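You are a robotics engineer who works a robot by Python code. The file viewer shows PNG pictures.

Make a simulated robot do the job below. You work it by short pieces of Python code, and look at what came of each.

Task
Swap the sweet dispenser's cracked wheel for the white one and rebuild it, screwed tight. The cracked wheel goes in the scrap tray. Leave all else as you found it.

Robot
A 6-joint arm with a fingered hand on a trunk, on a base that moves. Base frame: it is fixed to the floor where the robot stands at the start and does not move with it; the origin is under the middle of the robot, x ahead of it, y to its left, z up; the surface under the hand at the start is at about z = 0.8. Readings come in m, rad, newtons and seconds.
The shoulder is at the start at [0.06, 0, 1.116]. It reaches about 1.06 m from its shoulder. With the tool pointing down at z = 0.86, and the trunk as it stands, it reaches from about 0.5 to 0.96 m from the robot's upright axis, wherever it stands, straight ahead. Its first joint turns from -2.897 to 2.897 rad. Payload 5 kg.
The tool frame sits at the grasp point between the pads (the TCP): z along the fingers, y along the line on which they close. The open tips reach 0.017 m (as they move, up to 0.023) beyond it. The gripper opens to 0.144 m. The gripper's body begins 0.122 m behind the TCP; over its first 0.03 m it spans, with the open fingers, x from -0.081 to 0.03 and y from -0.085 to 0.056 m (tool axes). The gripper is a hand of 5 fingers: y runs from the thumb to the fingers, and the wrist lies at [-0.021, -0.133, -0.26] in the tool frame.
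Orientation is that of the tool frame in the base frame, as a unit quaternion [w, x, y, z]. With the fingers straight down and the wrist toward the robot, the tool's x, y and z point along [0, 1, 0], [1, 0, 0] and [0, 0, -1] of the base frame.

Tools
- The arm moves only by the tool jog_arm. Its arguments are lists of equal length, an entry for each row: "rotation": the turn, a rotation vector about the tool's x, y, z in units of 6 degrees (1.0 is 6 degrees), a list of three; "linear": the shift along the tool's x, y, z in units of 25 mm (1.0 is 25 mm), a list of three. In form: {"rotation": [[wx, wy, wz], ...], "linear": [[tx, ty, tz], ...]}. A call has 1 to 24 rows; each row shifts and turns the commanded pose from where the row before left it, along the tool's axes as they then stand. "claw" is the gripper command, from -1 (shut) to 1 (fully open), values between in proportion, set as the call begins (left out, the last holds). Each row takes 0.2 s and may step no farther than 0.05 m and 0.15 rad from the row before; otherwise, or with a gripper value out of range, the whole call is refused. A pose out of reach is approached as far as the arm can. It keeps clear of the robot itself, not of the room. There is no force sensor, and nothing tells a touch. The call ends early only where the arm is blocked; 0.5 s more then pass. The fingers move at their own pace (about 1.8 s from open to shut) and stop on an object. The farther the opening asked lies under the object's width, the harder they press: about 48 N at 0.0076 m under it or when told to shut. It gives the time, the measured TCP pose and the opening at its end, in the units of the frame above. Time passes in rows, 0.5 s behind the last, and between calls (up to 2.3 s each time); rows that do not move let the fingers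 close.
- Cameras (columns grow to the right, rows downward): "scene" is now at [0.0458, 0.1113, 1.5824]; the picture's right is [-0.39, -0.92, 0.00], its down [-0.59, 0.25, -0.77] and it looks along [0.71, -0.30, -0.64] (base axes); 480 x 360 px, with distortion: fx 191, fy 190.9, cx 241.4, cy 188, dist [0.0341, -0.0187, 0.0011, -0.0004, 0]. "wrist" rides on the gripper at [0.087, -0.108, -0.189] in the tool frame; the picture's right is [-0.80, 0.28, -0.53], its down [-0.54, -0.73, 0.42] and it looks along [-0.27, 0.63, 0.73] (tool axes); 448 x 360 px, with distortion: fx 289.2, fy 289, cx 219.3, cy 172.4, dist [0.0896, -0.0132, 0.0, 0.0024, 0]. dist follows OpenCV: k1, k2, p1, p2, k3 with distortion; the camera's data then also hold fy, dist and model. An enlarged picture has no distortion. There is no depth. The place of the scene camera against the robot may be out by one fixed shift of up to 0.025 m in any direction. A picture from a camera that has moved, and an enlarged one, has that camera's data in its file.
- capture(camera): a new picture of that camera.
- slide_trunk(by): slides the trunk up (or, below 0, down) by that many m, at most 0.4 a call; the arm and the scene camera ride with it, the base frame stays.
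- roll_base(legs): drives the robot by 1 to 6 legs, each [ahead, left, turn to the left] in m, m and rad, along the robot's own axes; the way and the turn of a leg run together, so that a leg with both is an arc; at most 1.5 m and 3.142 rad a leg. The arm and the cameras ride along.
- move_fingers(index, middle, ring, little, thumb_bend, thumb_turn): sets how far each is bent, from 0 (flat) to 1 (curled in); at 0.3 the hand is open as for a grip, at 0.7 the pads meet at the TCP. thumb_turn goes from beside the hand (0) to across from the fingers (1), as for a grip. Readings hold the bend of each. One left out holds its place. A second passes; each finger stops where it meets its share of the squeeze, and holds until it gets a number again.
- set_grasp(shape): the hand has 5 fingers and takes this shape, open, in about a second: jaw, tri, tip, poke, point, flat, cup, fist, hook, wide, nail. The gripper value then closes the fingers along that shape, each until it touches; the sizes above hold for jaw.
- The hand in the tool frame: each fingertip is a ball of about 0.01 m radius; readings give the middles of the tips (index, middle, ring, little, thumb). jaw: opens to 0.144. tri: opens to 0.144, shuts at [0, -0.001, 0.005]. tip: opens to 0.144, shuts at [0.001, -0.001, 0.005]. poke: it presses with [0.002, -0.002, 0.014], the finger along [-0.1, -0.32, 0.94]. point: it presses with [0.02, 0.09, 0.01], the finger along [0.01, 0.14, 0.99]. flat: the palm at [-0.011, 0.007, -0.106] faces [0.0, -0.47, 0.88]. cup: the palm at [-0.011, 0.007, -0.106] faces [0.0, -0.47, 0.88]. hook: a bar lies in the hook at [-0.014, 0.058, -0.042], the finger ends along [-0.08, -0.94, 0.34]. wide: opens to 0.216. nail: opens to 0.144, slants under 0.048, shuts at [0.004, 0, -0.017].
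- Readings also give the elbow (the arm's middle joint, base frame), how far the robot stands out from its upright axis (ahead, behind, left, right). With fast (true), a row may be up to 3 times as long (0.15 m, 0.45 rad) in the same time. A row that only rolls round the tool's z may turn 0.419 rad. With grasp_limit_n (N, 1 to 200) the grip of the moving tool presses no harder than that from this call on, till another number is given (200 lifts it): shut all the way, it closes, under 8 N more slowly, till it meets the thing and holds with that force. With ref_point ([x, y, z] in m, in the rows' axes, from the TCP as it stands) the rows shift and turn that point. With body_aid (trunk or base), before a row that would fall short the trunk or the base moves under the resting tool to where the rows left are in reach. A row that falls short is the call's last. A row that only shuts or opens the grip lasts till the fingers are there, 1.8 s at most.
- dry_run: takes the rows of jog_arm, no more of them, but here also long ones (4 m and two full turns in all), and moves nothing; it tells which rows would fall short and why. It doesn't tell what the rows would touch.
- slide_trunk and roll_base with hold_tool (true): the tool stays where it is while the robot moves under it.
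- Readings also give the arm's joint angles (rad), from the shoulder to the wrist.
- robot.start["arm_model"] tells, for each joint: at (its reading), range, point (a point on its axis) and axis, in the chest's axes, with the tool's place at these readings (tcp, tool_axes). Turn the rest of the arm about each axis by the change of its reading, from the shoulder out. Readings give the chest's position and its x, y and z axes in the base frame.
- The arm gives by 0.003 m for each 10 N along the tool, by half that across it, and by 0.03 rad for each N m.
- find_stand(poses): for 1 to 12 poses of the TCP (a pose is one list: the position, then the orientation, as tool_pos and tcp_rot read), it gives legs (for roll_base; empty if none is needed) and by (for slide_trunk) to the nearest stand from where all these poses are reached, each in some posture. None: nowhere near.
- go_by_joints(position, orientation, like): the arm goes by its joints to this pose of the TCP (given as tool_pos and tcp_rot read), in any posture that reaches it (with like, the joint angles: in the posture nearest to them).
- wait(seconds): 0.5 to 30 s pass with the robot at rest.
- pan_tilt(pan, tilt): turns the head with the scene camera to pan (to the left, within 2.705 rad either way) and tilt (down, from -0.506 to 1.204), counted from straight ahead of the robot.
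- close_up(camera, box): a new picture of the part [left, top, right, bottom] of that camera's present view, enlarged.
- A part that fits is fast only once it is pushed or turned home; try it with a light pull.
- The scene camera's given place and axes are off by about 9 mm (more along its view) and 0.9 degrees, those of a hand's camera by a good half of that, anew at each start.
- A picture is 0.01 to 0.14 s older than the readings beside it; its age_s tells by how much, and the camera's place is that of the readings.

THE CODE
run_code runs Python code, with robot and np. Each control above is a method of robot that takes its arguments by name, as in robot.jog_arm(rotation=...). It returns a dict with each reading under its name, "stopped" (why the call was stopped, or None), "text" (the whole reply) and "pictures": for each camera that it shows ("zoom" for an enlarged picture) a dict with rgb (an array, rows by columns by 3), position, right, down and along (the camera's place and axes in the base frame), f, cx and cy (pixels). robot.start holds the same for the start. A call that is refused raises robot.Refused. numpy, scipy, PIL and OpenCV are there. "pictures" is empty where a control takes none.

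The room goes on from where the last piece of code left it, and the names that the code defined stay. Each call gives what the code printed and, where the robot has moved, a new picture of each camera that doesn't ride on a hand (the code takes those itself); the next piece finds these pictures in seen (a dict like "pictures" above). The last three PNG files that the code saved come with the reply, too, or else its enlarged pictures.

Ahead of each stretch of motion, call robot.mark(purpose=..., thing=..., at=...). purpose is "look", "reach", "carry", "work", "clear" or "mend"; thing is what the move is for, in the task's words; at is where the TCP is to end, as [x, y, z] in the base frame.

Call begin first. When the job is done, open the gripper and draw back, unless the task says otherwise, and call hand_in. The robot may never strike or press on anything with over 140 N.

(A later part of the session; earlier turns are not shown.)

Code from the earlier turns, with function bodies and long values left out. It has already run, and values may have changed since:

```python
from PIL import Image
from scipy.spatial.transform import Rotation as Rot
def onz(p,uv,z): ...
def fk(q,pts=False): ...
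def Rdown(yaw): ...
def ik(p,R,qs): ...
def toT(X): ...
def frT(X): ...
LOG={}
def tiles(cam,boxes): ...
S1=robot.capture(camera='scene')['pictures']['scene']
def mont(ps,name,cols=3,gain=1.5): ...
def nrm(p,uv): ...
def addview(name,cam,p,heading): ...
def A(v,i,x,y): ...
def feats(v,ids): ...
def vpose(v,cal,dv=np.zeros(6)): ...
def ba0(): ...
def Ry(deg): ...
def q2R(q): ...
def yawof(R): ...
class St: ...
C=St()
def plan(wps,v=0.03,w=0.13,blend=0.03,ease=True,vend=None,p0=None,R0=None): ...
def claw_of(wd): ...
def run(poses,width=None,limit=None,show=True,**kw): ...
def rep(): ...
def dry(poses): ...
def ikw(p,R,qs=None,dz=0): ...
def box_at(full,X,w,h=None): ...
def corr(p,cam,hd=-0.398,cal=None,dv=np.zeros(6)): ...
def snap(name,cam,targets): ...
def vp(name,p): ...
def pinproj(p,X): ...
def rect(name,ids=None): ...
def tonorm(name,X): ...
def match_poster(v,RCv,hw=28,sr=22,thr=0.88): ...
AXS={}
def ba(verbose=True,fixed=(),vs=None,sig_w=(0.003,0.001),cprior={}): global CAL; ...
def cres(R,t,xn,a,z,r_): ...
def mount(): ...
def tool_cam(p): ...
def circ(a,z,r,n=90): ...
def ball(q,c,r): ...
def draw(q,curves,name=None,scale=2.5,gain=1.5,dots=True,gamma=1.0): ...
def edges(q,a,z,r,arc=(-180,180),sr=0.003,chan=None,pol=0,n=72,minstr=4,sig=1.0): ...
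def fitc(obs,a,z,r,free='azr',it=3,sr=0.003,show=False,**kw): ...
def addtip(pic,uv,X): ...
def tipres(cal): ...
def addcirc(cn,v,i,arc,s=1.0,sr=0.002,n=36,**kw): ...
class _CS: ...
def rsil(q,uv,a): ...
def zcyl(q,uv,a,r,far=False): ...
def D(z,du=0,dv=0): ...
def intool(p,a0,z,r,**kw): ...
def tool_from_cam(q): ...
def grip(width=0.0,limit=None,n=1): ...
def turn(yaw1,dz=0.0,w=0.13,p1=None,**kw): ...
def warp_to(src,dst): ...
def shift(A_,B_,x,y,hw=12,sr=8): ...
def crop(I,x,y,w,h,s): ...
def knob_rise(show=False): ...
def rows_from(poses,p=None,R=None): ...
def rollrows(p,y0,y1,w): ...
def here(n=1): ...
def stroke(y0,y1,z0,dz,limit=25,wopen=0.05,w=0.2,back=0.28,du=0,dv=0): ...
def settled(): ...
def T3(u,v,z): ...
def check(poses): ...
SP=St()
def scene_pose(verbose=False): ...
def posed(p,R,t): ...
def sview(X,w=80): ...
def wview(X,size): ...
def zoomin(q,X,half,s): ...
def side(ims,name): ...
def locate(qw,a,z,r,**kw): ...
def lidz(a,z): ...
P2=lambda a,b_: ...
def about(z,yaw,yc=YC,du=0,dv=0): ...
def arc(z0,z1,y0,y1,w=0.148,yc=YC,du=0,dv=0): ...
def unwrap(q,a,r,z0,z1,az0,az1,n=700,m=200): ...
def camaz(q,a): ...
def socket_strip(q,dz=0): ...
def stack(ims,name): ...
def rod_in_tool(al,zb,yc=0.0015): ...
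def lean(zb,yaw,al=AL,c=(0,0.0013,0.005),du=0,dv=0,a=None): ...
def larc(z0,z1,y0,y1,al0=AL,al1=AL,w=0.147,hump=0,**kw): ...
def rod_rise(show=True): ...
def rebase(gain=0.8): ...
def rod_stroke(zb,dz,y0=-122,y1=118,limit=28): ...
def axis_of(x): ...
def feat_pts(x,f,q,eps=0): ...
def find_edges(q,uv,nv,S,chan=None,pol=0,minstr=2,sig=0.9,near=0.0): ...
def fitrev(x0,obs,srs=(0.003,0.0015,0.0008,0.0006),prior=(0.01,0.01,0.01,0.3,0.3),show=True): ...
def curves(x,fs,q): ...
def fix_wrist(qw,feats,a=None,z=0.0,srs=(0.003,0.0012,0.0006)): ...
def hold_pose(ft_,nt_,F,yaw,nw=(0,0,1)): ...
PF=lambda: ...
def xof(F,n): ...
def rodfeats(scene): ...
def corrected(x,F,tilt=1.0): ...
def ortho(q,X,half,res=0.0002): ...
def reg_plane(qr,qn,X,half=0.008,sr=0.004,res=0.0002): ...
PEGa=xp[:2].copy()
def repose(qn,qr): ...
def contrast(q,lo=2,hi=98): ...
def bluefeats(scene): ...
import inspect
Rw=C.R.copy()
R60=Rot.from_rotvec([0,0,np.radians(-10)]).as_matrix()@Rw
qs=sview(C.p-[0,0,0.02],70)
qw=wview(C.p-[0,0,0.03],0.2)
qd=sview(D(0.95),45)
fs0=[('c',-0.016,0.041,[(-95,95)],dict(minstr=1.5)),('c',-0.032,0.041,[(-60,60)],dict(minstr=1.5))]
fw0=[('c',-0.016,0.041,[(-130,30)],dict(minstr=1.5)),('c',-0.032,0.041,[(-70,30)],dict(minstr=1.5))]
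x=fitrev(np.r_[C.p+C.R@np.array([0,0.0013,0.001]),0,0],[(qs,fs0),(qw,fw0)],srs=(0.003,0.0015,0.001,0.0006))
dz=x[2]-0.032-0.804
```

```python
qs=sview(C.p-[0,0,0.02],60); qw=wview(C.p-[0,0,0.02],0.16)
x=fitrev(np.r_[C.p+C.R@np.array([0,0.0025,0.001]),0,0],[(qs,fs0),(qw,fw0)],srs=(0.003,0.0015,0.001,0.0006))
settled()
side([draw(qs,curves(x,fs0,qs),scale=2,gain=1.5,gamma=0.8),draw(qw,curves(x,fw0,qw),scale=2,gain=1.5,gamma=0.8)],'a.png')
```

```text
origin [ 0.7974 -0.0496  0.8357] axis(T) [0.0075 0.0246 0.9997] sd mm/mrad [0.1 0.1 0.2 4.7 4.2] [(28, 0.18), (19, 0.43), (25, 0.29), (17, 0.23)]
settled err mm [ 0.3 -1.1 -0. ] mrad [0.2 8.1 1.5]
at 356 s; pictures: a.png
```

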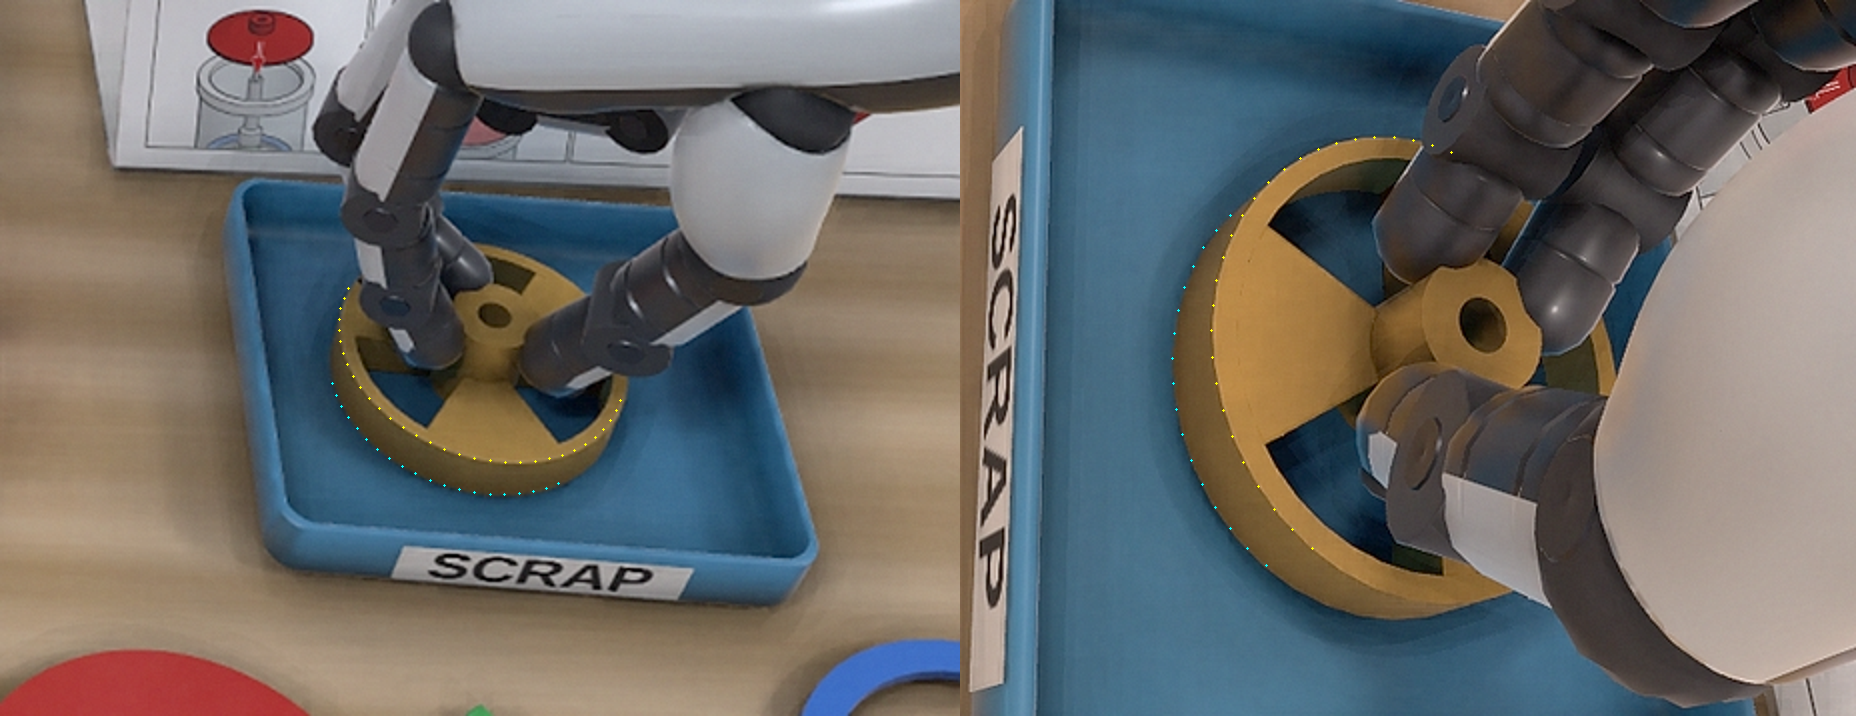

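```python
print({k:v for k,v in C.last.items() if k not in('pictures','text')})
robot.mark(purpose='clear',thing='cracked wheel',at=list(map(float,T3(0.795,-0.052,0.89))))
run([(C.p-[0,0,0.0008],C.R.copy())]*2,width=0.036)
WA=AXS['W']
def wpose(z,yaw=70,al=-0.05,a=None,yc=0.0013):
    R=Ry(yaw)@Rot.from_rotvec([al,0,0]).as_matrix();a=WA if a is None else a
    return (np.r_[a,z-0.005]-R@np.array([0,yc,0.005]),R)
pw,Rw=wpose(0.868)
robot.mark(purpose='reach',thing='white wheel',at=list(map(float,wpose(0.833)[0])))
P=plan([(C.p+[0,0,0.06],C.R.copy()),(np.r_[pw[:2],0.905],Rw),(pw,Rw)],v=0.032,blend=0.03)
check(P);run(P)
scene_pose()
qs=sview(np.r_[WA,0.83],50); qw=wview(np.r_[WA,0.825],0.14); qt=sview(T3(0.795,-0.052,0.82),60)
side([draw(qs,[circ(WA,0.833,0.012),circ(WA,0.817,0.041)],scale=1.4,gain=1.2,gamma=0.9),draw(qw,[circ(WA,0.833,0.012),circ(WA,0.817,0.041)],scale=1.4,gain=1.2,gamma=0.9),draw(qt,[],scale=1.4,gain=1.5,gamma=0.8)],'c.png')
```

```text
{'stopped': None, 't': 356.4, 'tool_pos': [0.7119, -0.3591, 0.8371], 'tcp_rot': [0.007, 0.444, 0.896, 0.004], 'width': 0.0173, 'shape': 'tri', 'bend': [0.66, 0.66, 1.0, 1.0, 0.66, 1.0], 'fingertips': [[0.0123, 0.0181, 0.0038], [-0.0122, 0.0178, 0.0046], [-0.036, -0.0056, -0.0929], [-0.0535, -0.0073, -0.1], [0.0008, -0.0152, 0.0033]], 'joint angles': [0.51, 0.705, 0.0, 1.655, 0.536, 1.127, -2.429], 'elbow': [0.4178, -0.2065, 1.3606], "joints allow a turn about the tool's z of": [1.047, -0.698], 'trunk travel left (down, up)': [-0.525, 0.065], 'robot x, y, heading': [0.2025, 0.0229, -0.395], 'stands out': [0.707, 0.319, 0.319, 0.348], 'chest position': [0.206, 0.0219, 1.1156], 'chest axes': [[0.9219, -0.3873, -0.0012], [0.3873, 0.9219, 0.0004], [0.001, -0.0008, 1.0]], 'head pan, tilt': [0.049, 0.799]}
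t 358.1 cmdT [ 0.795  -0.052   0.8355] yaw 60.0 err mm(T) [ 1.3  0.8 -0.4] rot mrad(T) [0.6 6.2 4.5] w 0.0361 bend [0.61, 0.61, 0.96, 0.97, 0.62, 1.0] q [0.51, 0.707, 0.0, 1.655, 0.538, 1.124, -2.433] chestz 1.1155
rows 14 ik err 0.0000 lo [ 0.06  0.2   0.    1.66  0.49  0.85 -2.47] hi [ 0.51  0.68  0.    2.29  0.94  1.18 -2.38]
t 361.4 cmdT [0.6604 0.2218 0.8679] yaw 70.0 err mm(T) [ 0.3 -1.4  0.2] rot mrad(T) [-4.7  4.1  4.7] w 0.0348 bend [0.6, 0.6, 0.95, 0.96, 0.61, 1.0] q [0.061, 0.283, 0.0, 2.283, 0.932, 0.853, -2.463] chestz 1.1168
at 362 s; pictures: scene, c.png
```

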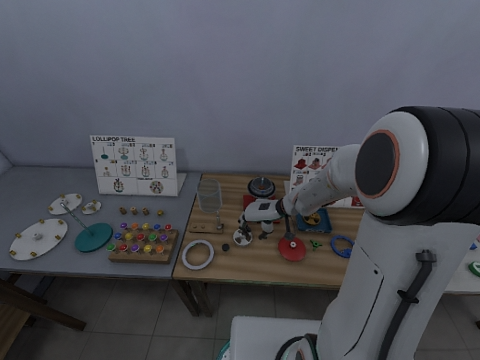

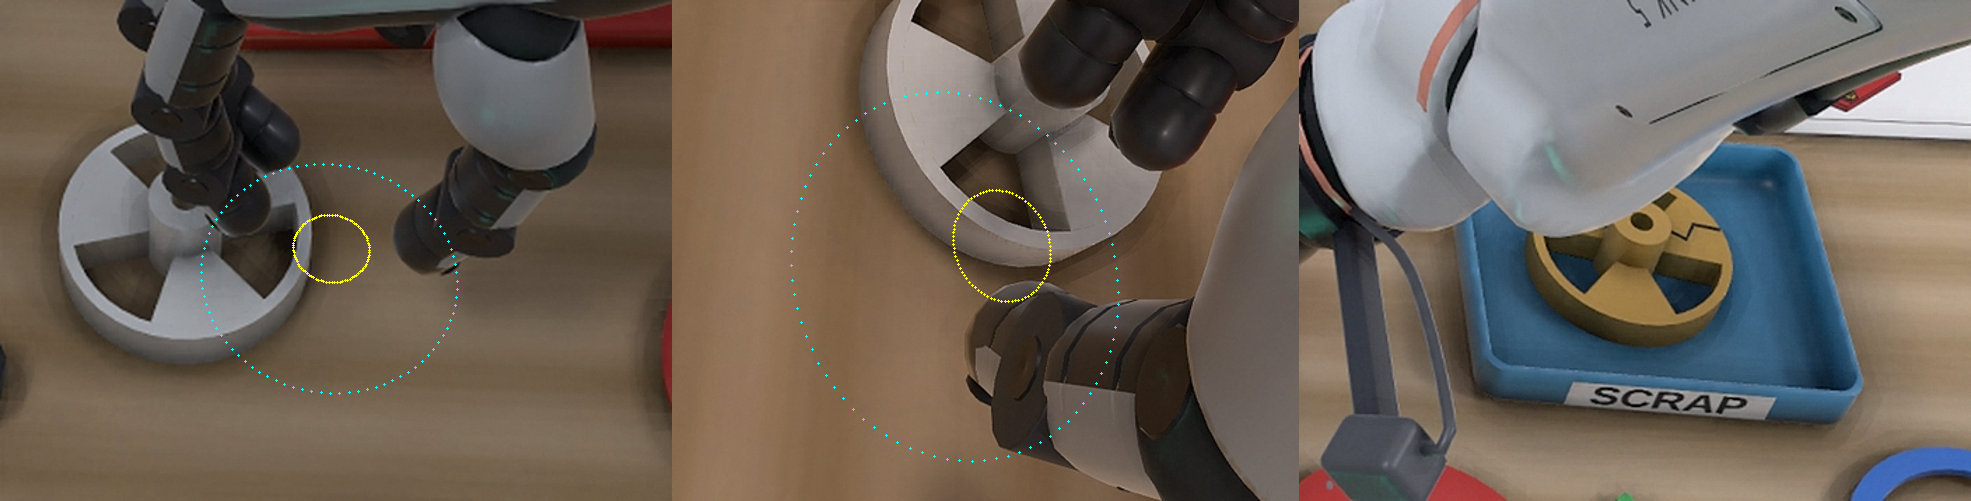

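```python
for p,R in P: print(toT(p),round(yawof(R),1))
print(toT(np.r_[AXS['W'],0]), pinproj(posed(S1,SP.R,SP.t),np.r_[WA,0.82]))
print(C.last['text'][:1500])
print(LOG['s1'].keys() if isinstance(LOG['s1'],dict) else type(LOG['s1']))
q0=posed(S1,SP.R,SP.t)
qn=sview(T3(0.66,0.22,0.82),150)
I0=Image.fromarray(crop(S1['rgb'],178,185,150,112,6)); I1=draw(qn,[circ(WA,0.817,0.041)],scale=1.9,gain=1.3)
side([I0,I1],'a.png')
```

```text
[ 0.795  -0.052   0.8513] 60.0
[ 0.7939 -0.0497  0.8805] 60.0
[ 0.7861 -0.0339  0.8952] 60.6
[ 0.7726 -0.0064  0.8971] 61.7
[0.7586 0.0221 0.8981] 62.7
[0.7446 0.0505 0.8991] 63.7
[0.7307 0.0789 0.9   ] 64.8
[0.7167 0.1073 0.901 ] 65.8
[0.7027 0.1357 0.902 ] 66.9
[0.6887 0.1641 0.903 ] 67.9
[0.6748 0.1926 0.904 ] 68.9
[0.6626 0.2172 0.9007] 70.0
[0.6604 0.2218 0.879 ] 70.0
[0.6604 0.2218 0.8679] 70.0
[0.6609 0.2233 0.    ] [[253.476 239.827]]
t: 361.4
tool_pos: [0.6943, -0.0549, 0.8681]
tcp_rot: [0.007, 0.364, 0.931, 0.021]
width: 0.0348
shape: tri
bend: [0.6, 0.6, 0.95, 0.96, 0.61, 1.0]
fingertips: [[0.0128, 0.0282, 0.0064], [-0.0117, 0.0278, 0.0062], [-0.0353, -0.0101, -0.0792], [-0.0517, -0.0128, -0.088], [0.0008, -0.0281, 0.0043]]
joint angles: [0.061, 0.283, 0.0, 2.283, 0.932, 0.853, -2.463]
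elbow: [0.3811, -0.0599, 1.4443]
joints allow a turn about the tool's z of: [0.698, -1.047]
trunk travel left (down, up): [-0.525, 0.065]
robot x, y, heading: [0.2025, 0.0229, -0.395]
stands out: [0.574, 0.319, 0.319, 0.319]
chest position: [0.2054, 0.0234, 1.1168]
chest axes: [[0.922, -0.3873, -0.0008], [0.3873, 0.922, -0.0005], [0.0009, 0.0001, 1.0]]
head pan, tilt: [0.049, 0.799]
dict_keys(['full', 'z'])
at 362 s; pictures: a.png
```

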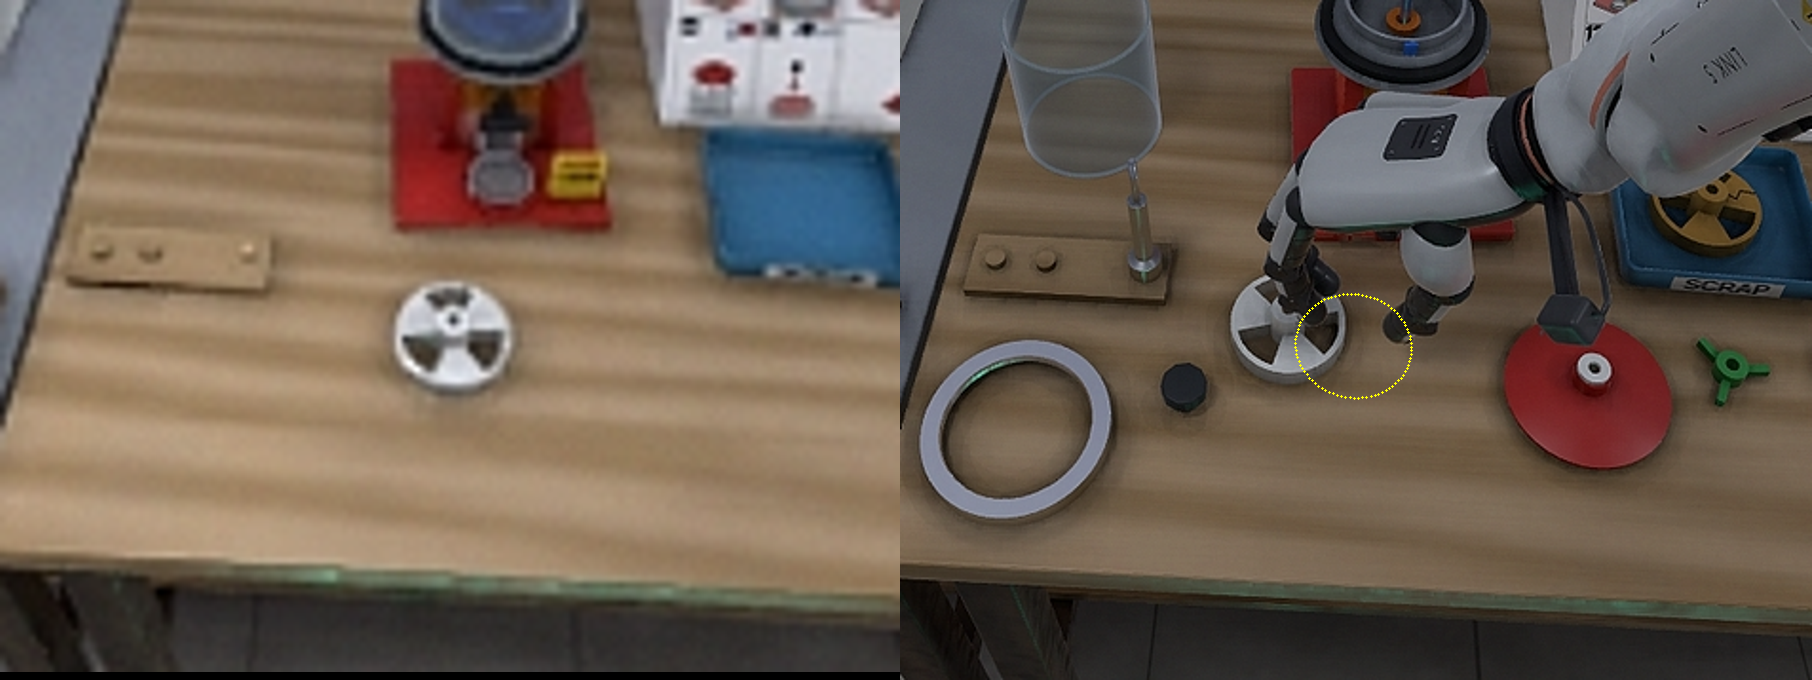

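```python
a0=onz(qn,((1288-900)/1.9,325/1.9),0.817)[:2];print(toT(np.r_[a0,0]))
qs=sview(np.r_[a0,0.82],45); qw=wview(np.r_[a0,0.82],0.14)
fsW=[('c',-0.016,0.041,[(-150,100)],dict(minstr=1.5)),('c',-0.032,0.041,[(-60,60)],dict(minstr=1.5))]
fwW=[('c',-0.016,0.041,[(-120,60)],dict(minstr=1.5)),('c',-0.032,0.041,[(-60,40)],dict(minstr=1.5))]
x=fitrev(np.r_[a0,0.833,0,0],[(qs,fsW),(qw,fwW)],srs=(0.003,0.0015,0.001,0.0006),prior=(0.01,0.01,0.002,0.01,0.01))
x1=fitrev(x,[(qs,fsW)],srs=(0.001,0.0006),prior=(0.01,0.01,0.0001,0.001,0.001))
x2=fitrev(x,[(qw,fwW)],srs=(0.001,0.0006),prior=(0.01,0.01,0.0001,0.001,0.001))
side([draw(qs,curves(x,fsW,qs)+[circ(x[:2],0.833,0.012,30)],scale=2,gain=1.3,gamma=0.9),draw(qw,curves(x,fwW,qw)+[circ(x[:2],0.833,0.012,30)],scale=2,gain=1.3,gamma=0.9)],'a.png')
```

```text
[0.6737 0.27   0.    ]
origin [0.6763 0.2705 0.8343] axis(T) [-0.0136  0.0123  0.9998] sd mm/mrad [0.1 0.1 0.2 4.  3. ] [(41, 0.26), (19, 0.28), (15, 1.01), (8, 0.78)]
origin [0.6763 0.2704 0.8344] axis(T) [-0.0136  0.0119  0.9998] sd mm/mrad [0.1 0.1 0.1 0.9 0.8] [(41, 0.24), (20, 0.21)]
origin [0.6778 0.2704 0.8343] axis(T) [-0.0103  0.0046  0.9999] sd mm/mrad [0.1 0.1 0.1 2.7 0.8] [(30, 0.09), (16, 0.21)]
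at 362 s; pictures: a.png
```

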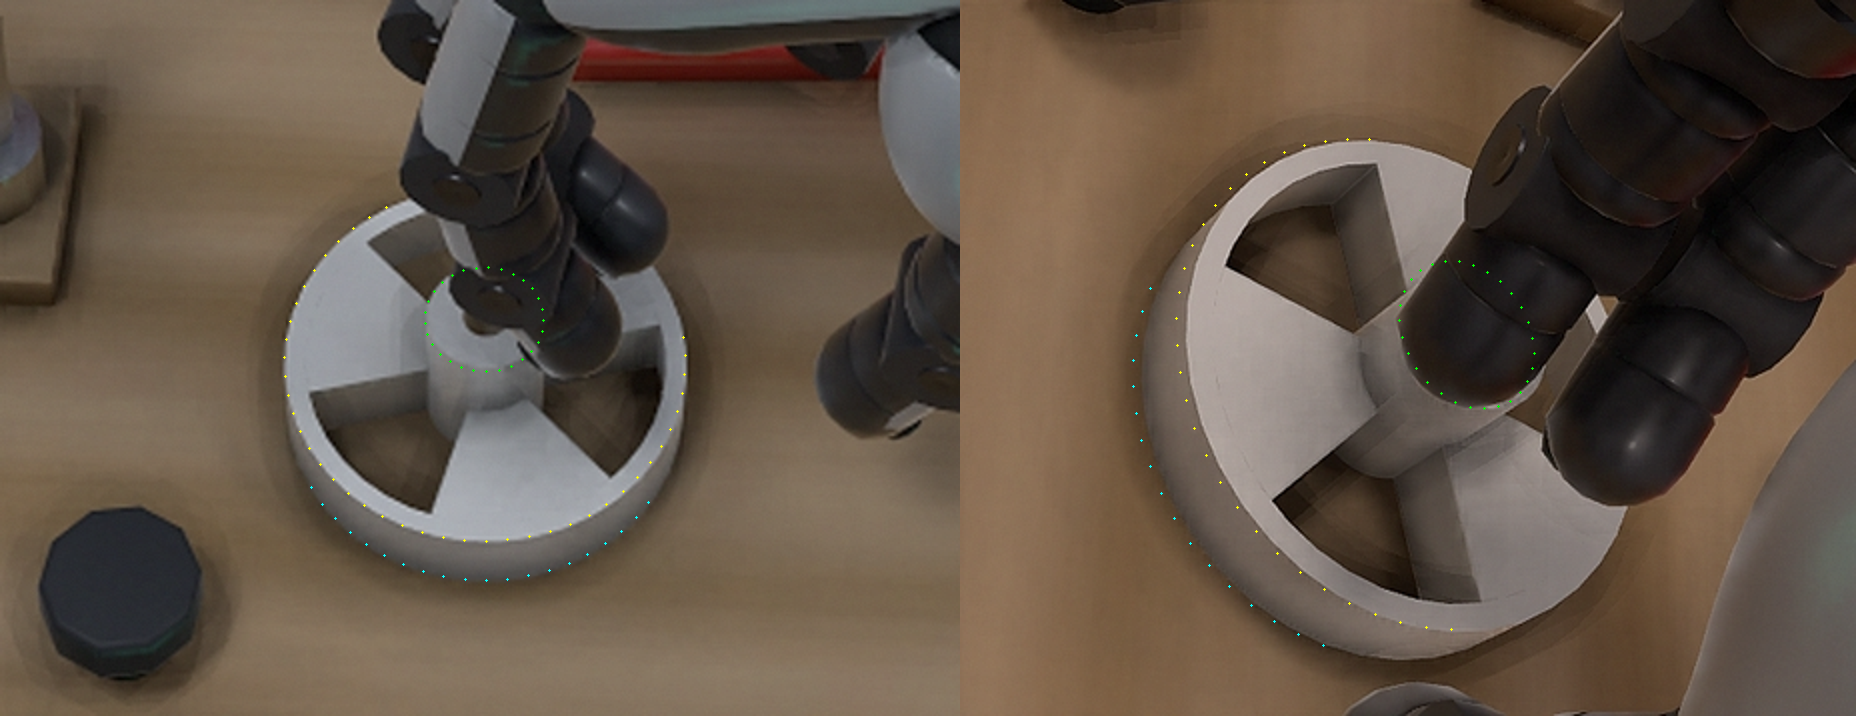

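```python
def az(q,uv,z,a): 
    d=toT(onz(q,uv,z)-np.r_[a,z]);return round(float(np.degrees(np.arctan2(d[1],d[0]))%360),1),round(float(np.hypot(d[0],d[1])),4)
print([az(qs,(u/2,v/2),0.818,x1[:2]) for u,v in((432,512),(612,477),(310,394),(367,242),(660,326))])
WA=0.5*(x1[:2]+x2[:2]);AXS['W']=WA
pw,Rw=wpose(0.852,yaw=80,al=-0.035)
robot.mark(purpose='reach',thing='white wheel',at=list(map(float,wpose(0.834,80,-0.035)[0])))
P=plan([(pw+[0,0,0.012],Rw),(pw,Rw)],v=0.018,w=0.08,blend=0.008);check(P);run(P)
qs=sview(np.r_[WA,0.825],45); qw=wview(np.r_[WA,0.825],0.13)
x1=fitrev(np.r_[WA,0.834,0,0],[(qs,fsW)],srs=(0.002,0.001,0.0006),prior=(0.01,0.01,0.0001,0.001,0.001))
x2=fitrev(np.r_[WA,0.834,0,0],[(qw,fwW)],srs=(0.002,0.001,0.0006),prior=(0.01,0.01,0.002,0.001,0.001))
pt,Rr=settled();print('hub in tool',Rr.T@(x2[:3]-pt))
side([draw(qs,curves(x1,fsW,qs)+[circ(x1[:2],0.834,0.012,30)],scale=2,gain=1.3,gamma=0.9),draw(qw,curves(x2,fwW,qw)+[circ(x2[:2],x2[2],0.012,30)],scale=2,gain=1.3,gamma=0.9)],'a.png')
```

```text
[(165.9, 0.0362), (226.3, 0.0371), (105.9, 0.0363), (44.1, 0.0368), (284.5, 0.0372)]
Traceback (most recent call last):
  File "code13", line 55, in ikw
    return ik(Rc.T@(p-np.array(r['chest position'])-[0,0,dz]),Rc.T@R,r['joint angles'] if qs is None else qs)
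  File "code5", line 22, in ik
    s=least_squares(f,x0,bounds=(RG[IDX,0],RG[IDX,1]))
  File "code5", line 19, in f
    q=np.array(qs,float);q[IDX]=x;pp,RR=fk(q)
                                        ~~^^^
  File "code5", line 9, in fk
    Ri=Rot.from_rotvec(AX[i]/np.linalg.norm(AX[i])*(q[i]-q0[i])).as_matrix()
                                                         ~~^^^
KeyError: 0
at 362 s; pictures: none, as the robot has not moved
```

```python
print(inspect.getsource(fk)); print(robot.start['arm_model'])
import types
used=set()
for k,f in list(globals().items()):
    if isinstance(f,types.FunctionType):
        def rec(co):
            for n in co.co_names: used.add(n)
            for c_ in co.co_consts:
                if isinstance(c_,types.CodeType): rec(c_)
        rec(f.__code__)
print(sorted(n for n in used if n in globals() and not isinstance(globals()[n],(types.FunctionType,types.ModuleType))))
```

```text
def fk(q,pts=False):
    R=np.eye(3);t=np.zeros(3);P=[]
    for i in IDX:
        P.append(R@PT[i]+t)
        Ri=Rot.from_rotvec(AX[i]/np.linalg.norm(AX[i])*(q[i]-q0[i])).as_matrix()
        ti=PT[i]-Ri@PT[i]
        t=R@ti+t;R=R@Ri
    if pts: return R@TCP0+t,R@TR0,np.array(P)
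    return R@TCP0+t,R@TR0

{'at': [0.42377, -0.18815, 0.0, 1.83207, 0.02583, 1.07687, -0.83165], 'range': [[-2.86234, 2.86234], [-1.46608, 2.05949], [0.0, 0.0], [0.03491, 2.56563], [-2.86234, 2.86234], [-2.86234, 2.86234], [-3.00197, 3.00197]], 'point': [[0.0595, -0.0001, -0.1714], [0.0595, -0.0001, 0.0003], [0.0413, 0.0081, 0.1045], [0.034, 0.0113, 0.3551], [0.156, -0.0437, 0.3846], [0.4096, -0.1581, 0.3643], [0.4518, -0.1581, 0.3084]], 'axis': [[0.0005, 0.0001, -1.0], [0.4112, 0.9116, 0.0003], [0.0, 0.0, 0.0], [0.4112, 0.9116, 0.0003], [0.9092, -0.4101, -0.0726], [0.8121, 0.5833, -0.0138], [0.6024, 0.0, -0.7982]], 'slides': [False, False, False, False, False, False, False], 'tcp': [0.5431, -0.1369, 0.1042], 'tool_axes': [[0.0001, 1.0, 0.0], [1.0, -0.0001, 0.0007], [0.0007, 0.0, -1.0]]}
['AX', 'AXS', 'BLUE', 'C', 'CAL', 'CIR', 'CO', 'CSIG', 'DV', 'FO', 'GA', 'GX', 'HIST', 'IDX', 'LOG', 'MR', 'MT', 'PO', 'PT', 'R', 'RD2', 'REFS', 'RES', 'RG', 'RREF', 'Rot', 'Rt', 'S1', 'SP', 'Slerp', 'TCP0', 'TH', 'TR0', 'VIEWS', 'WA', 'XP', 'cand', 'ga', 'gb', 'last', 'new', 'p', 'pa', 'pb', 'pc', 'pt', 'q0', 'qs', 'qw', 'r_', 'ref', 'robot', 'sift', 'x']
at 362 s; pictures: none, as the robot has not moved
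```

```python
q0=np.array(robot.start['arm_model']['at'])
print(ikw(C.p,C.R))
pw,Rw=wpose(0.854,yaw=85,al=-0.035)
robot.mark(purpose='reach',thing='white wheel',at=list(map(float,wpose(0.834,85,-0.035)[0])))
P=plan([(pw+[0,0,0.012],Rw),(pw,Rw)],v=0.018,w=0.09,blend=0.008)
if check(P)<0.002:
    run(P)
    qs=sview(np.r_[WA,0.825],45); qw=wview(np.r_[WA,0.825],0.13)
    x1=fitrev(np.r_[WA,0.834,0,0],[(qs,fsW)],srs=(0.002,0.001,0.0006),prior=(0.01,0.01,0.0001,0.001,0.001))
    x2=fitrev(np.r_[WA,0.834,0,0],[(qw,fwW)],srs=(0.002,0.001,0.0006),prior=(0.01,0.01,0.002,0.001,0.001))
    pt,Rr=settled();print('hub in tool',Rr.T@(x2[:3]-pt))
    side([draw(qs,curves(x1,fsW,qs)+[circ(x1[:2],0.834,0.012,30)],scale=2,gain=1.3,gamma=0.9),draw(qw,curves(x2,fwW,qw)+[circ(x2[:2],x2[2],0.012,30)],scale=2,gain=1.3,gamma=0.9)],'a.png')
```

```text
(array([ 0.0664,  0.2857,  0.    ,  2.2855,  0.9447,  0.8527, -2.4789]), np.float64(9.343534063339557e-09))
rows 5 ik err 0.0000 lo [-0.05  0.3   0.    2.11  0.77  0.87 -2.5 ] hi [ 0.05  0.42  0.    2.26  0.91  0.96 -2.47]
t 363.2 cmdT [0.6769 0.2689 0.854 ] yaw 85.0 err mm(T) [-0.8  0.6  0.8] rot mrad(T) [1.6 2.7 1.3] w 0.0348 bend [0.6, 0.6, 0.95, 0.96, 0.61, 1.0] q [-0.052, 0.417, 0.0, 2.112, 0.777, 0.951, -2.491] chestz 1.1168
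origin [0.6774 0.2704 0.834 ] axis(T) [ 0.     -0.0001  1.    ] sd mm/mrad [0.3 0.1 0.1 0.8 0.8] [(7, 0.53), (1, 0.02)]
origin [0.6784 0.272  0.834 ] axis(T) [0. 0. 1.] sd mm/mrad [1.1 0.8 1.6 0.8 0.8] [(3, 0.14), 0]
settled err mm [-0.5  0.2  0.8] mrad [0.9 3.9 0.1]
hub in tool [-0.0018  0.0023  0.0208]
at 363 s; pictures: scene, a.png
```

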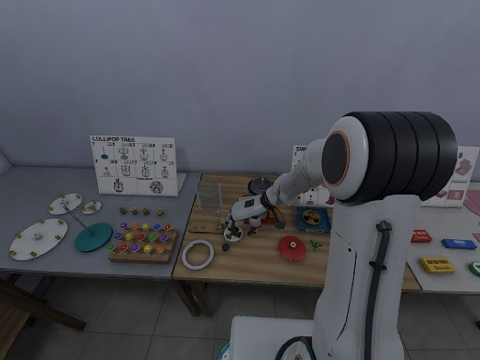

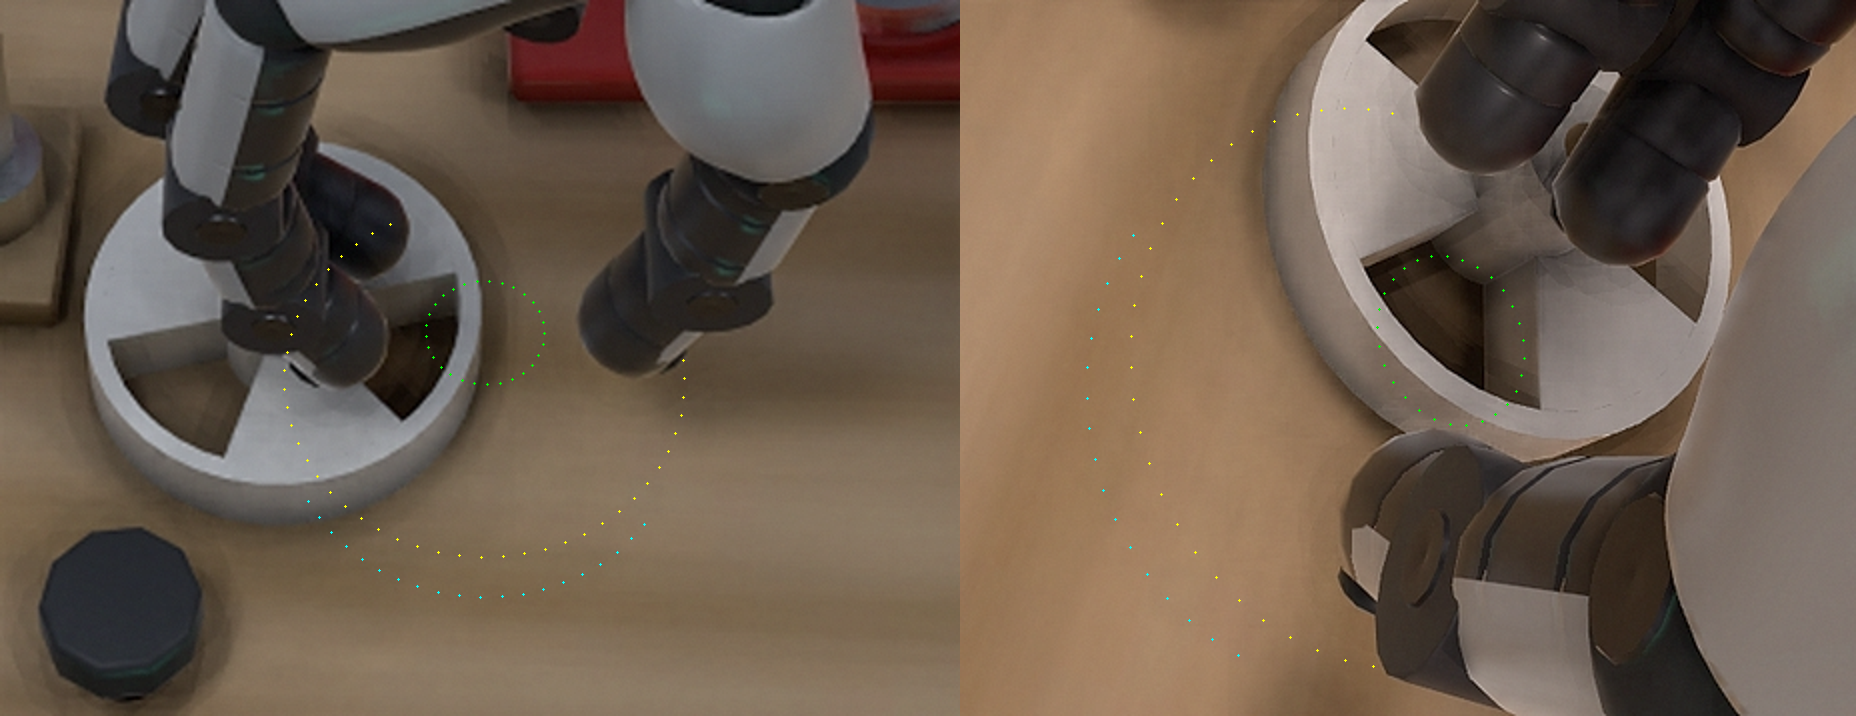

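```python
WOLD=WA.copy()
a0=onz(qs,(283/2,312/2),0.818)[:2];print(toT(np.r_[a0,0]))
qs=sview(np.r_[a0,0.83],45); qw=wview(np.r_[a0,0.825],0.14)
x=fitrev(np.r_[a0,0.834,0,0],[(qs,fsW),(qw,fwW)],srs=(0.003,0.0015,0.001,0.0006),prior=(0.01,0.01,0.01,0.2,0.2))
x1=fitrev(x,[(qs,fsW)],srs=(0.001,0.0006),prior=(0.01,0.01,0.0001,0.001,0.001))
x2=fitrev(x,[(qw,fwW)],srs=(0.001,0.0006),prior=(0.01,0.01,0.01,0.2,0.2))
print('hub in tool',Rr.T@(x2[:3]-pt))
ft=np.array(C.last['fingertips']);tp=[pt+Rr@f for f in ft];print([toT(t) for t in tp])
side([draw(qs,curves(x,fsW,qs)+[circ(x[:2],x[2],0.012,30)]+[ball(qs,t,0.01) for t in tp],scale=2,gain=1.5,gamma=0.8),draw(qw,curves(x,fwW,qw)+[circ(x[:2],x[2],0.012,30)]+[ball(qw,t,0.01) for t in tp],scale=2,gain=1.5,gamma=0.8)],'a.png')
Image.fromarray(robot.capture(camera='wrist')['pictures']['wrist']['rgb']).resize((1344,1080)).save('b.png')
print(C.last['text'])
```

```text
[0.6899 0.3127 0.    ]
origin [0.6947 0.3136 0.8303] axis(T) [ 0.0231 -0.0069  0.9997] sd mm/mrad [0.1 0.1 0.2 4.  3.2] [(22, 0.79), (13, 1.05), (30, 0.18), (17, 0.39)]
origin [0.6937 0.3134 0.8303] axis(T) [ 0.0228 -0.0071  0.9997] sd mm/mrad [0.1 0.1 0.1 0.8 0.9] [(40, 0.24), (14, 0.55)]
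origin [0.6932 0.3113 0.8347] axis(T) [-0.0031 -0.0008  1.    ] sd mm/mrad [0.4 0.2 0.8 5.1 5.3] [(29, 0.07), (13, 0.21)]
hub in tool [-0.0131  0.0428  0.0216]
[array([0.6661, 0.2985, 0.8495]), array([0.6904, 0.296 , 0.8495]), array([0.7107, 0.2531, 0.9334]), array([0.7268, 0.2487, 0.9421]), array([0.6731, 0.2414, 0.8495])]
t: 363.2
tool_pos: [0.7277, -0.0157, 0.8548]
tcp_rot: [0.003, 0.241, 0.97, 0.018]
width: 0.0348
shape: tri
bend: [0.6, 0.6, 0.95, 0.96, 0.61, 1.0]
fingertips: [[0.0128, 0.0282, 0.0064], [-0.0117, 0.0278, 0.0062], [-0.0353, -0.0101, -0.0792], [-0.0517, -0.0128, -0.088], [0.0008, -0.0281, 0.0043]]
joint angles: [-0.052, 0.417, 0.0, 2.112, 0.777, 0.951, -2.491]
elbow: [0.4277, -0.0633, 1.428]
joints allow a turn about the tool's z of: [0.873, -0.873]
trunk travel left (down, up): [-0.525, 0.065]
robot x, y, heading: [0.2024, 0.0229, -0.395]
stands out: [0.589, 0.319, 0.319, 0.319]
chest position: [0.2056, 0.0235, 1.1168]
chest axes: [[0.922, -0.3873, -0.001], [0.3873, 0.922, -0.0006], [0.0011, 0.0002, 1.0]]
head pan, tilt: [0.049, 0.799]
at 363 s; pictures: a.png, b.png
```

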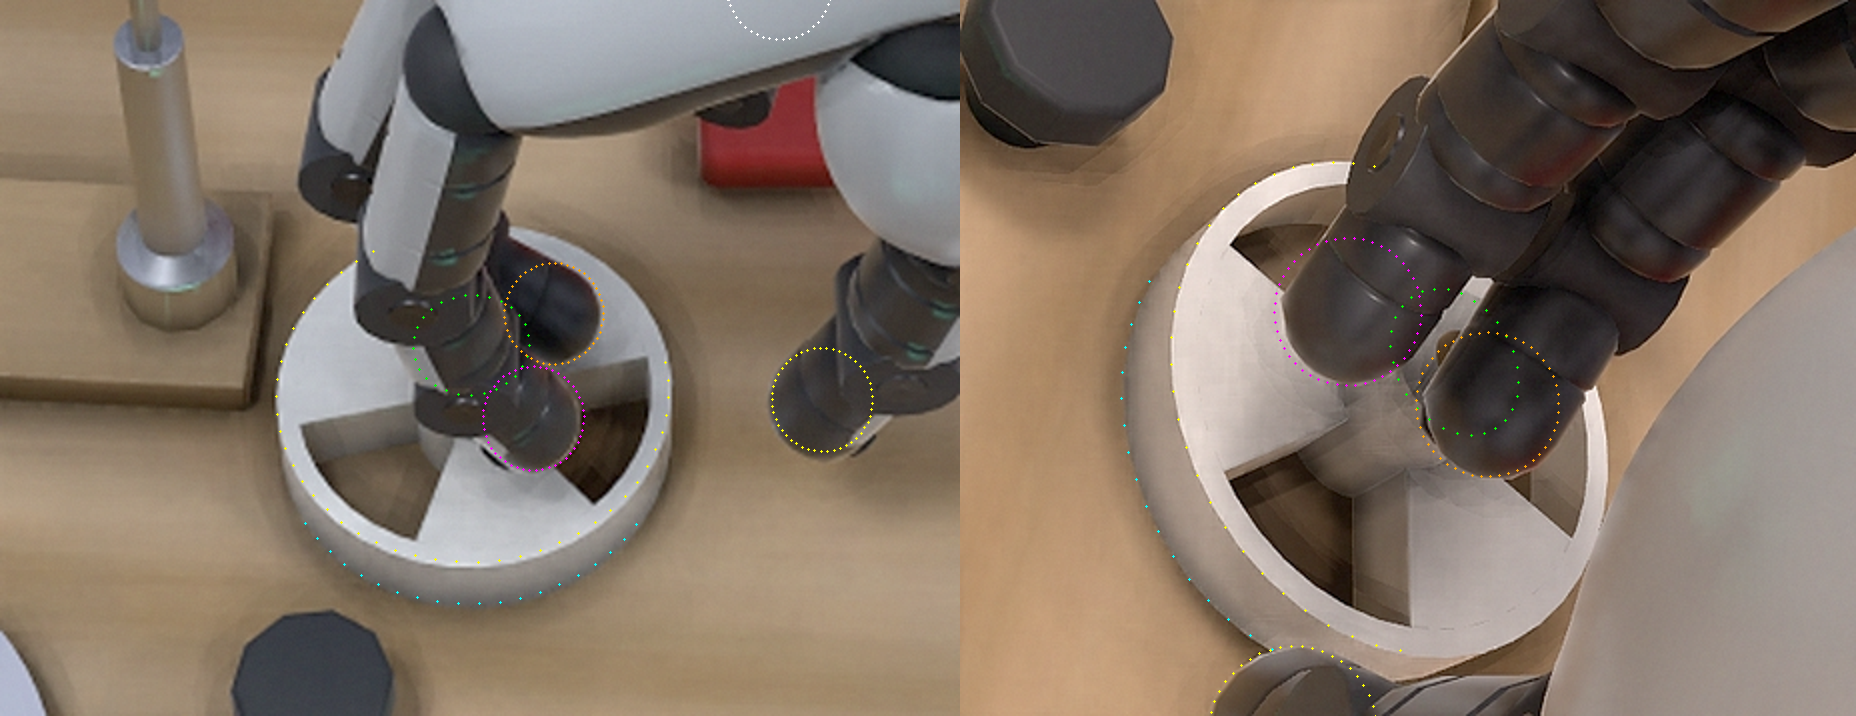

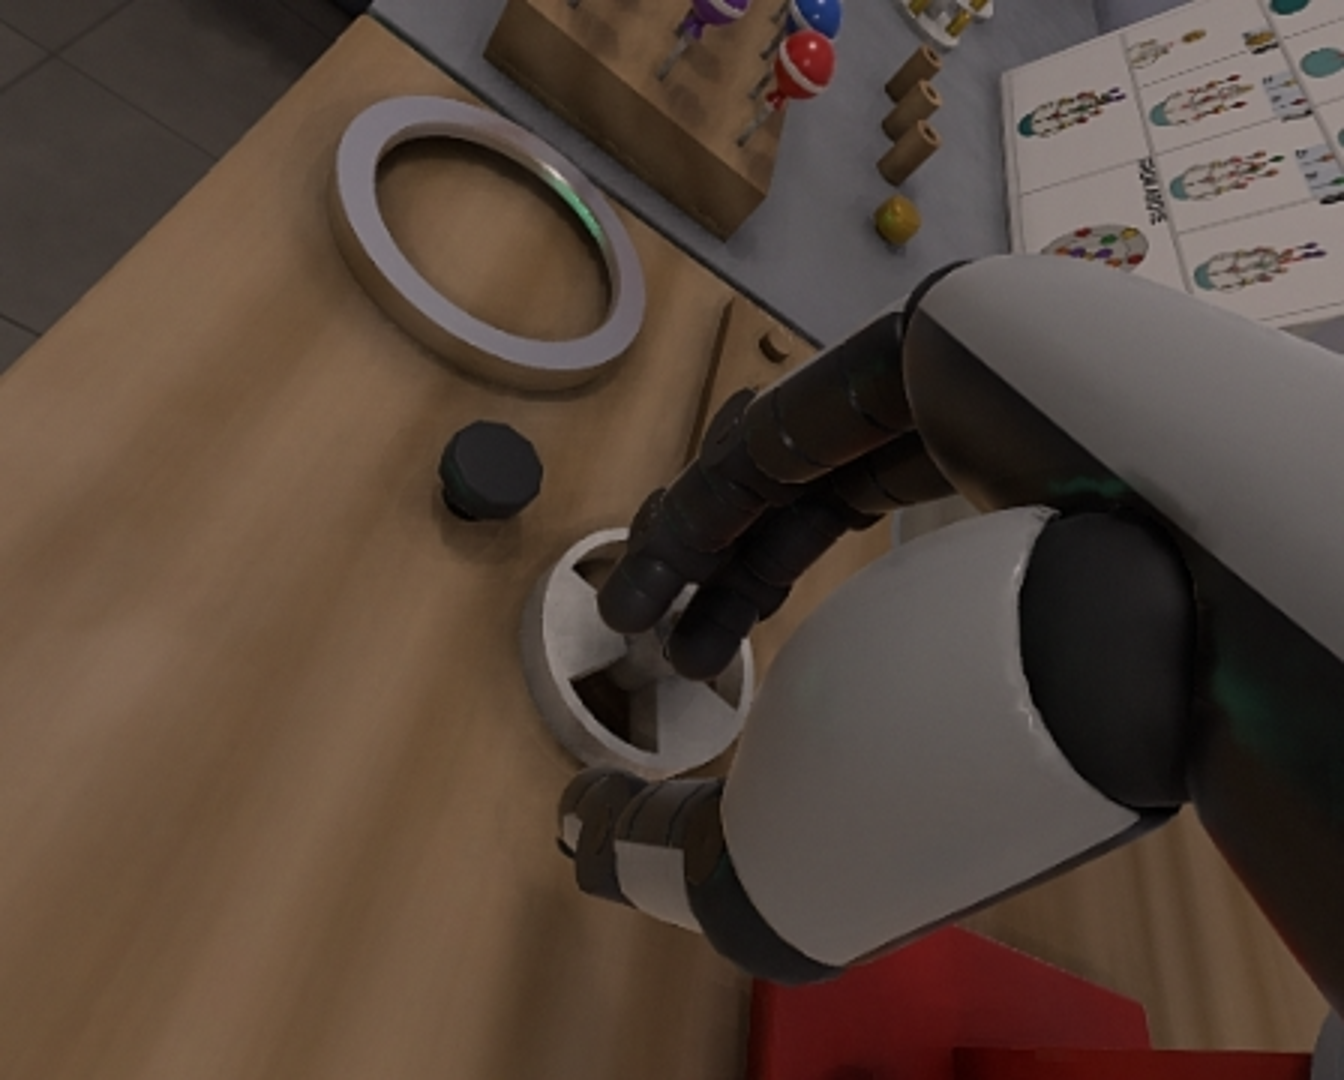

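```python
r=robot.wait(seconds=1.5);C.last={**C.last,**{k:v for k,v in r.items() if k!='pictures'}}
scene_pose()
qs2=sview(np.r_[a0,0.83],45); qw2=wview(np.r_[a0,0.825],0.14)
x1=fitrev(np.r_[x2[:2],0.834,0,0],[(qs2,fsW)],srs=(0.003,0.0015,0.001,0.0006),prior=(0.01,0.01,0.0001,0.001,0.001))
x2=fitrev(np.r_[x2[:2],0.834,0,0],[(qw2,fwW)],srs=(0.003,0.0015,0.001,0.0006),prior=(0.01,0.01,0.001,0.001,0.001))
side([draw(qs2,curves(x1,fsW,qs2),scale=2,gain=1.5,gamma=0.8),draw(qw2,curves(x2,fwW,qw2),scale=2,gain=1.5,gamma=0.8)],'a.png')
```

```text
origin [0.6934 0.3122 0.834 ] axis(T) [-0.0002  0.      1.    ] sd mm/mrad [0.1 0.1 0.1 0.8 0.8] [(19, 0.65), (14, 0.64)]
origin [0.6924 0.3113 0.8322] axis(T) [-0.0002 -0.      1.    ] sd mm/mrad [0.2 0.1 0.4 0.8 0.8] [(29, 0.12), (15, 0.46)]
at 365 s; pictures: scene, a.png
```

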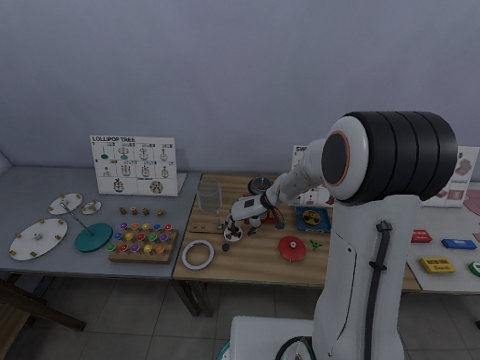

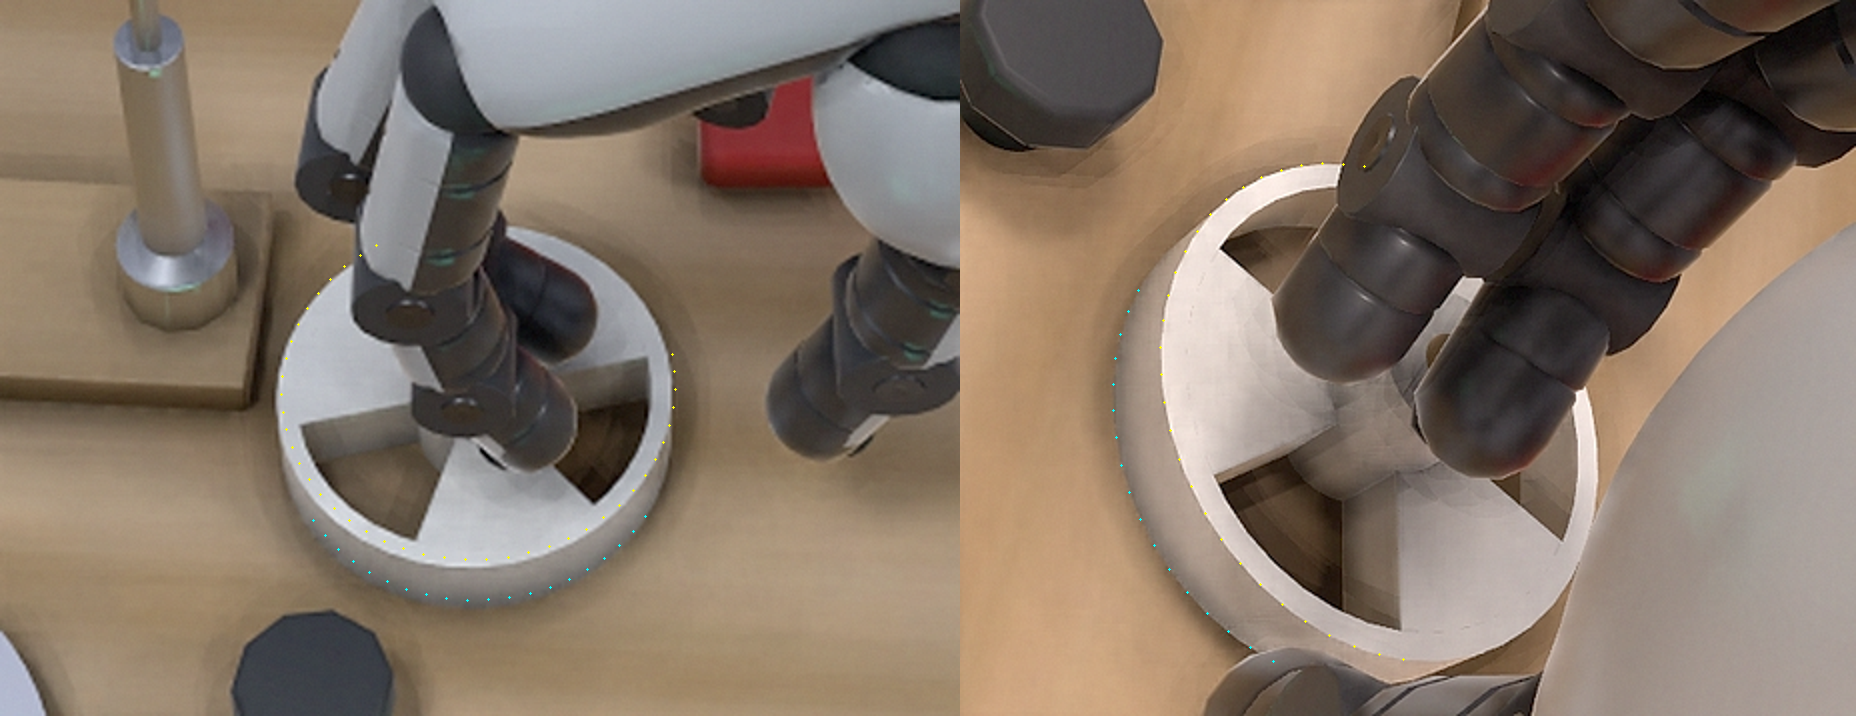

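```python
x1=fitrev(np.r_[x1[:2]+frT([-0.0015,0.0005,0])[:2],0.834,0,0],[(qs2,fsW)],srs=(0.0015,0.001,0.0006),prior=(0.01,0.01,0.0001,0.001,0.001))
print([az(qs2,(u/2,v/2),0.818,x1[:2]) for u,v in((417,539),(594,504),(301,426),(646,358))])
WA=0.5*(x1[:2]+x2[:2]);AXS['W']=WA
pw,Rw=wpose(0.856,yaw=12,al=-0.035)
robot.mark(purpose='reach',thing='white wheel',at=list(map(float,wpose(0.835,12,-0.035)[0])))
pm=0.55*C.p+0.45*pw+[0,0,0.008]
P=plan([(pm,wpose(0.86,30,-0.035)[1]),(pw,Rw)],v=0.015,w=0.145,blend=0.01)
for p_,R_ in P: print(np.round((R_.T@(np.r_[PEGa,0.9]-p_))*1e3),end=' ')
if check(P)<0.002:
    run(P)
    qs=sview(np.r_[WA,0.825],55); qw=wview(np.r_[WA,0.825],0.14)
    fsW=[('c',-0.016,0.041,[(-150,150)],dict(minstr=1.5)),('c',-0.032,0.041,[(-60,60)],dict(minstr=1.5))]
    x1=fitrev(np.r_[WA,0.834,0,0],[(qs,fsW)],srs=(0.002,0.001,0.0006),prior=(0.01,0.01,0.0001,0.001,0.001))
    x2=fitrev(np.r_[WA,0.834,0,0],[(qw,fwW)],srs=(0.002,0.001,0.0006),prior=(0.01,0.01,0.002,0.001,0.001))
    pt,Rr=settled();print('hub in tool',Rr.T@(x2[:3]-pt))
    side([draw(qs,curves(x1,fsW,qs)+[circ(x1[:2],0.834,0.012,30)],scale=2,gain=1.3,gamma=0.9),draw(qw,curves(x2,fwW,qw)+[circ(x2[:2],x2[2],0.012,30)],scale=2,gain=1.3,gamma=0.9)],'a.png')
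```

```text
origin [0.6917 0.3131 0.834 ] axis(T) [-0.0002 -0.0002  1.    ] sd mm/mrad [0.1 0.1 0.1 0.8 0.9] [(39, 0.16), (14, 0.41)]
[(166.1, 0.0364), (226.0, 0.0369), (106.7, 0.0365), (284.7, 0.0367)]
[-24. 115. -41.] [ -9. 114. -40.] [  5. 112. -39.] [ 19. 107. -38.] [ 32. 101. -37.] [ 43.  94. -36.] [ 53.  85. -35.] [ 60.  74. -36.] [ 62.  59. -39.] [ 60.  47. -41.] [ 59.  43. -43.] rows 11 ik err 0.0369 lo [-0.34  0.2   0.    2.14  0.84  0.15 -2.98] hi [-0.05  0.4   0.    2.43  2.86  0.9  -2.33]
at 365 s; pictures: none, as the robot has not moved
```

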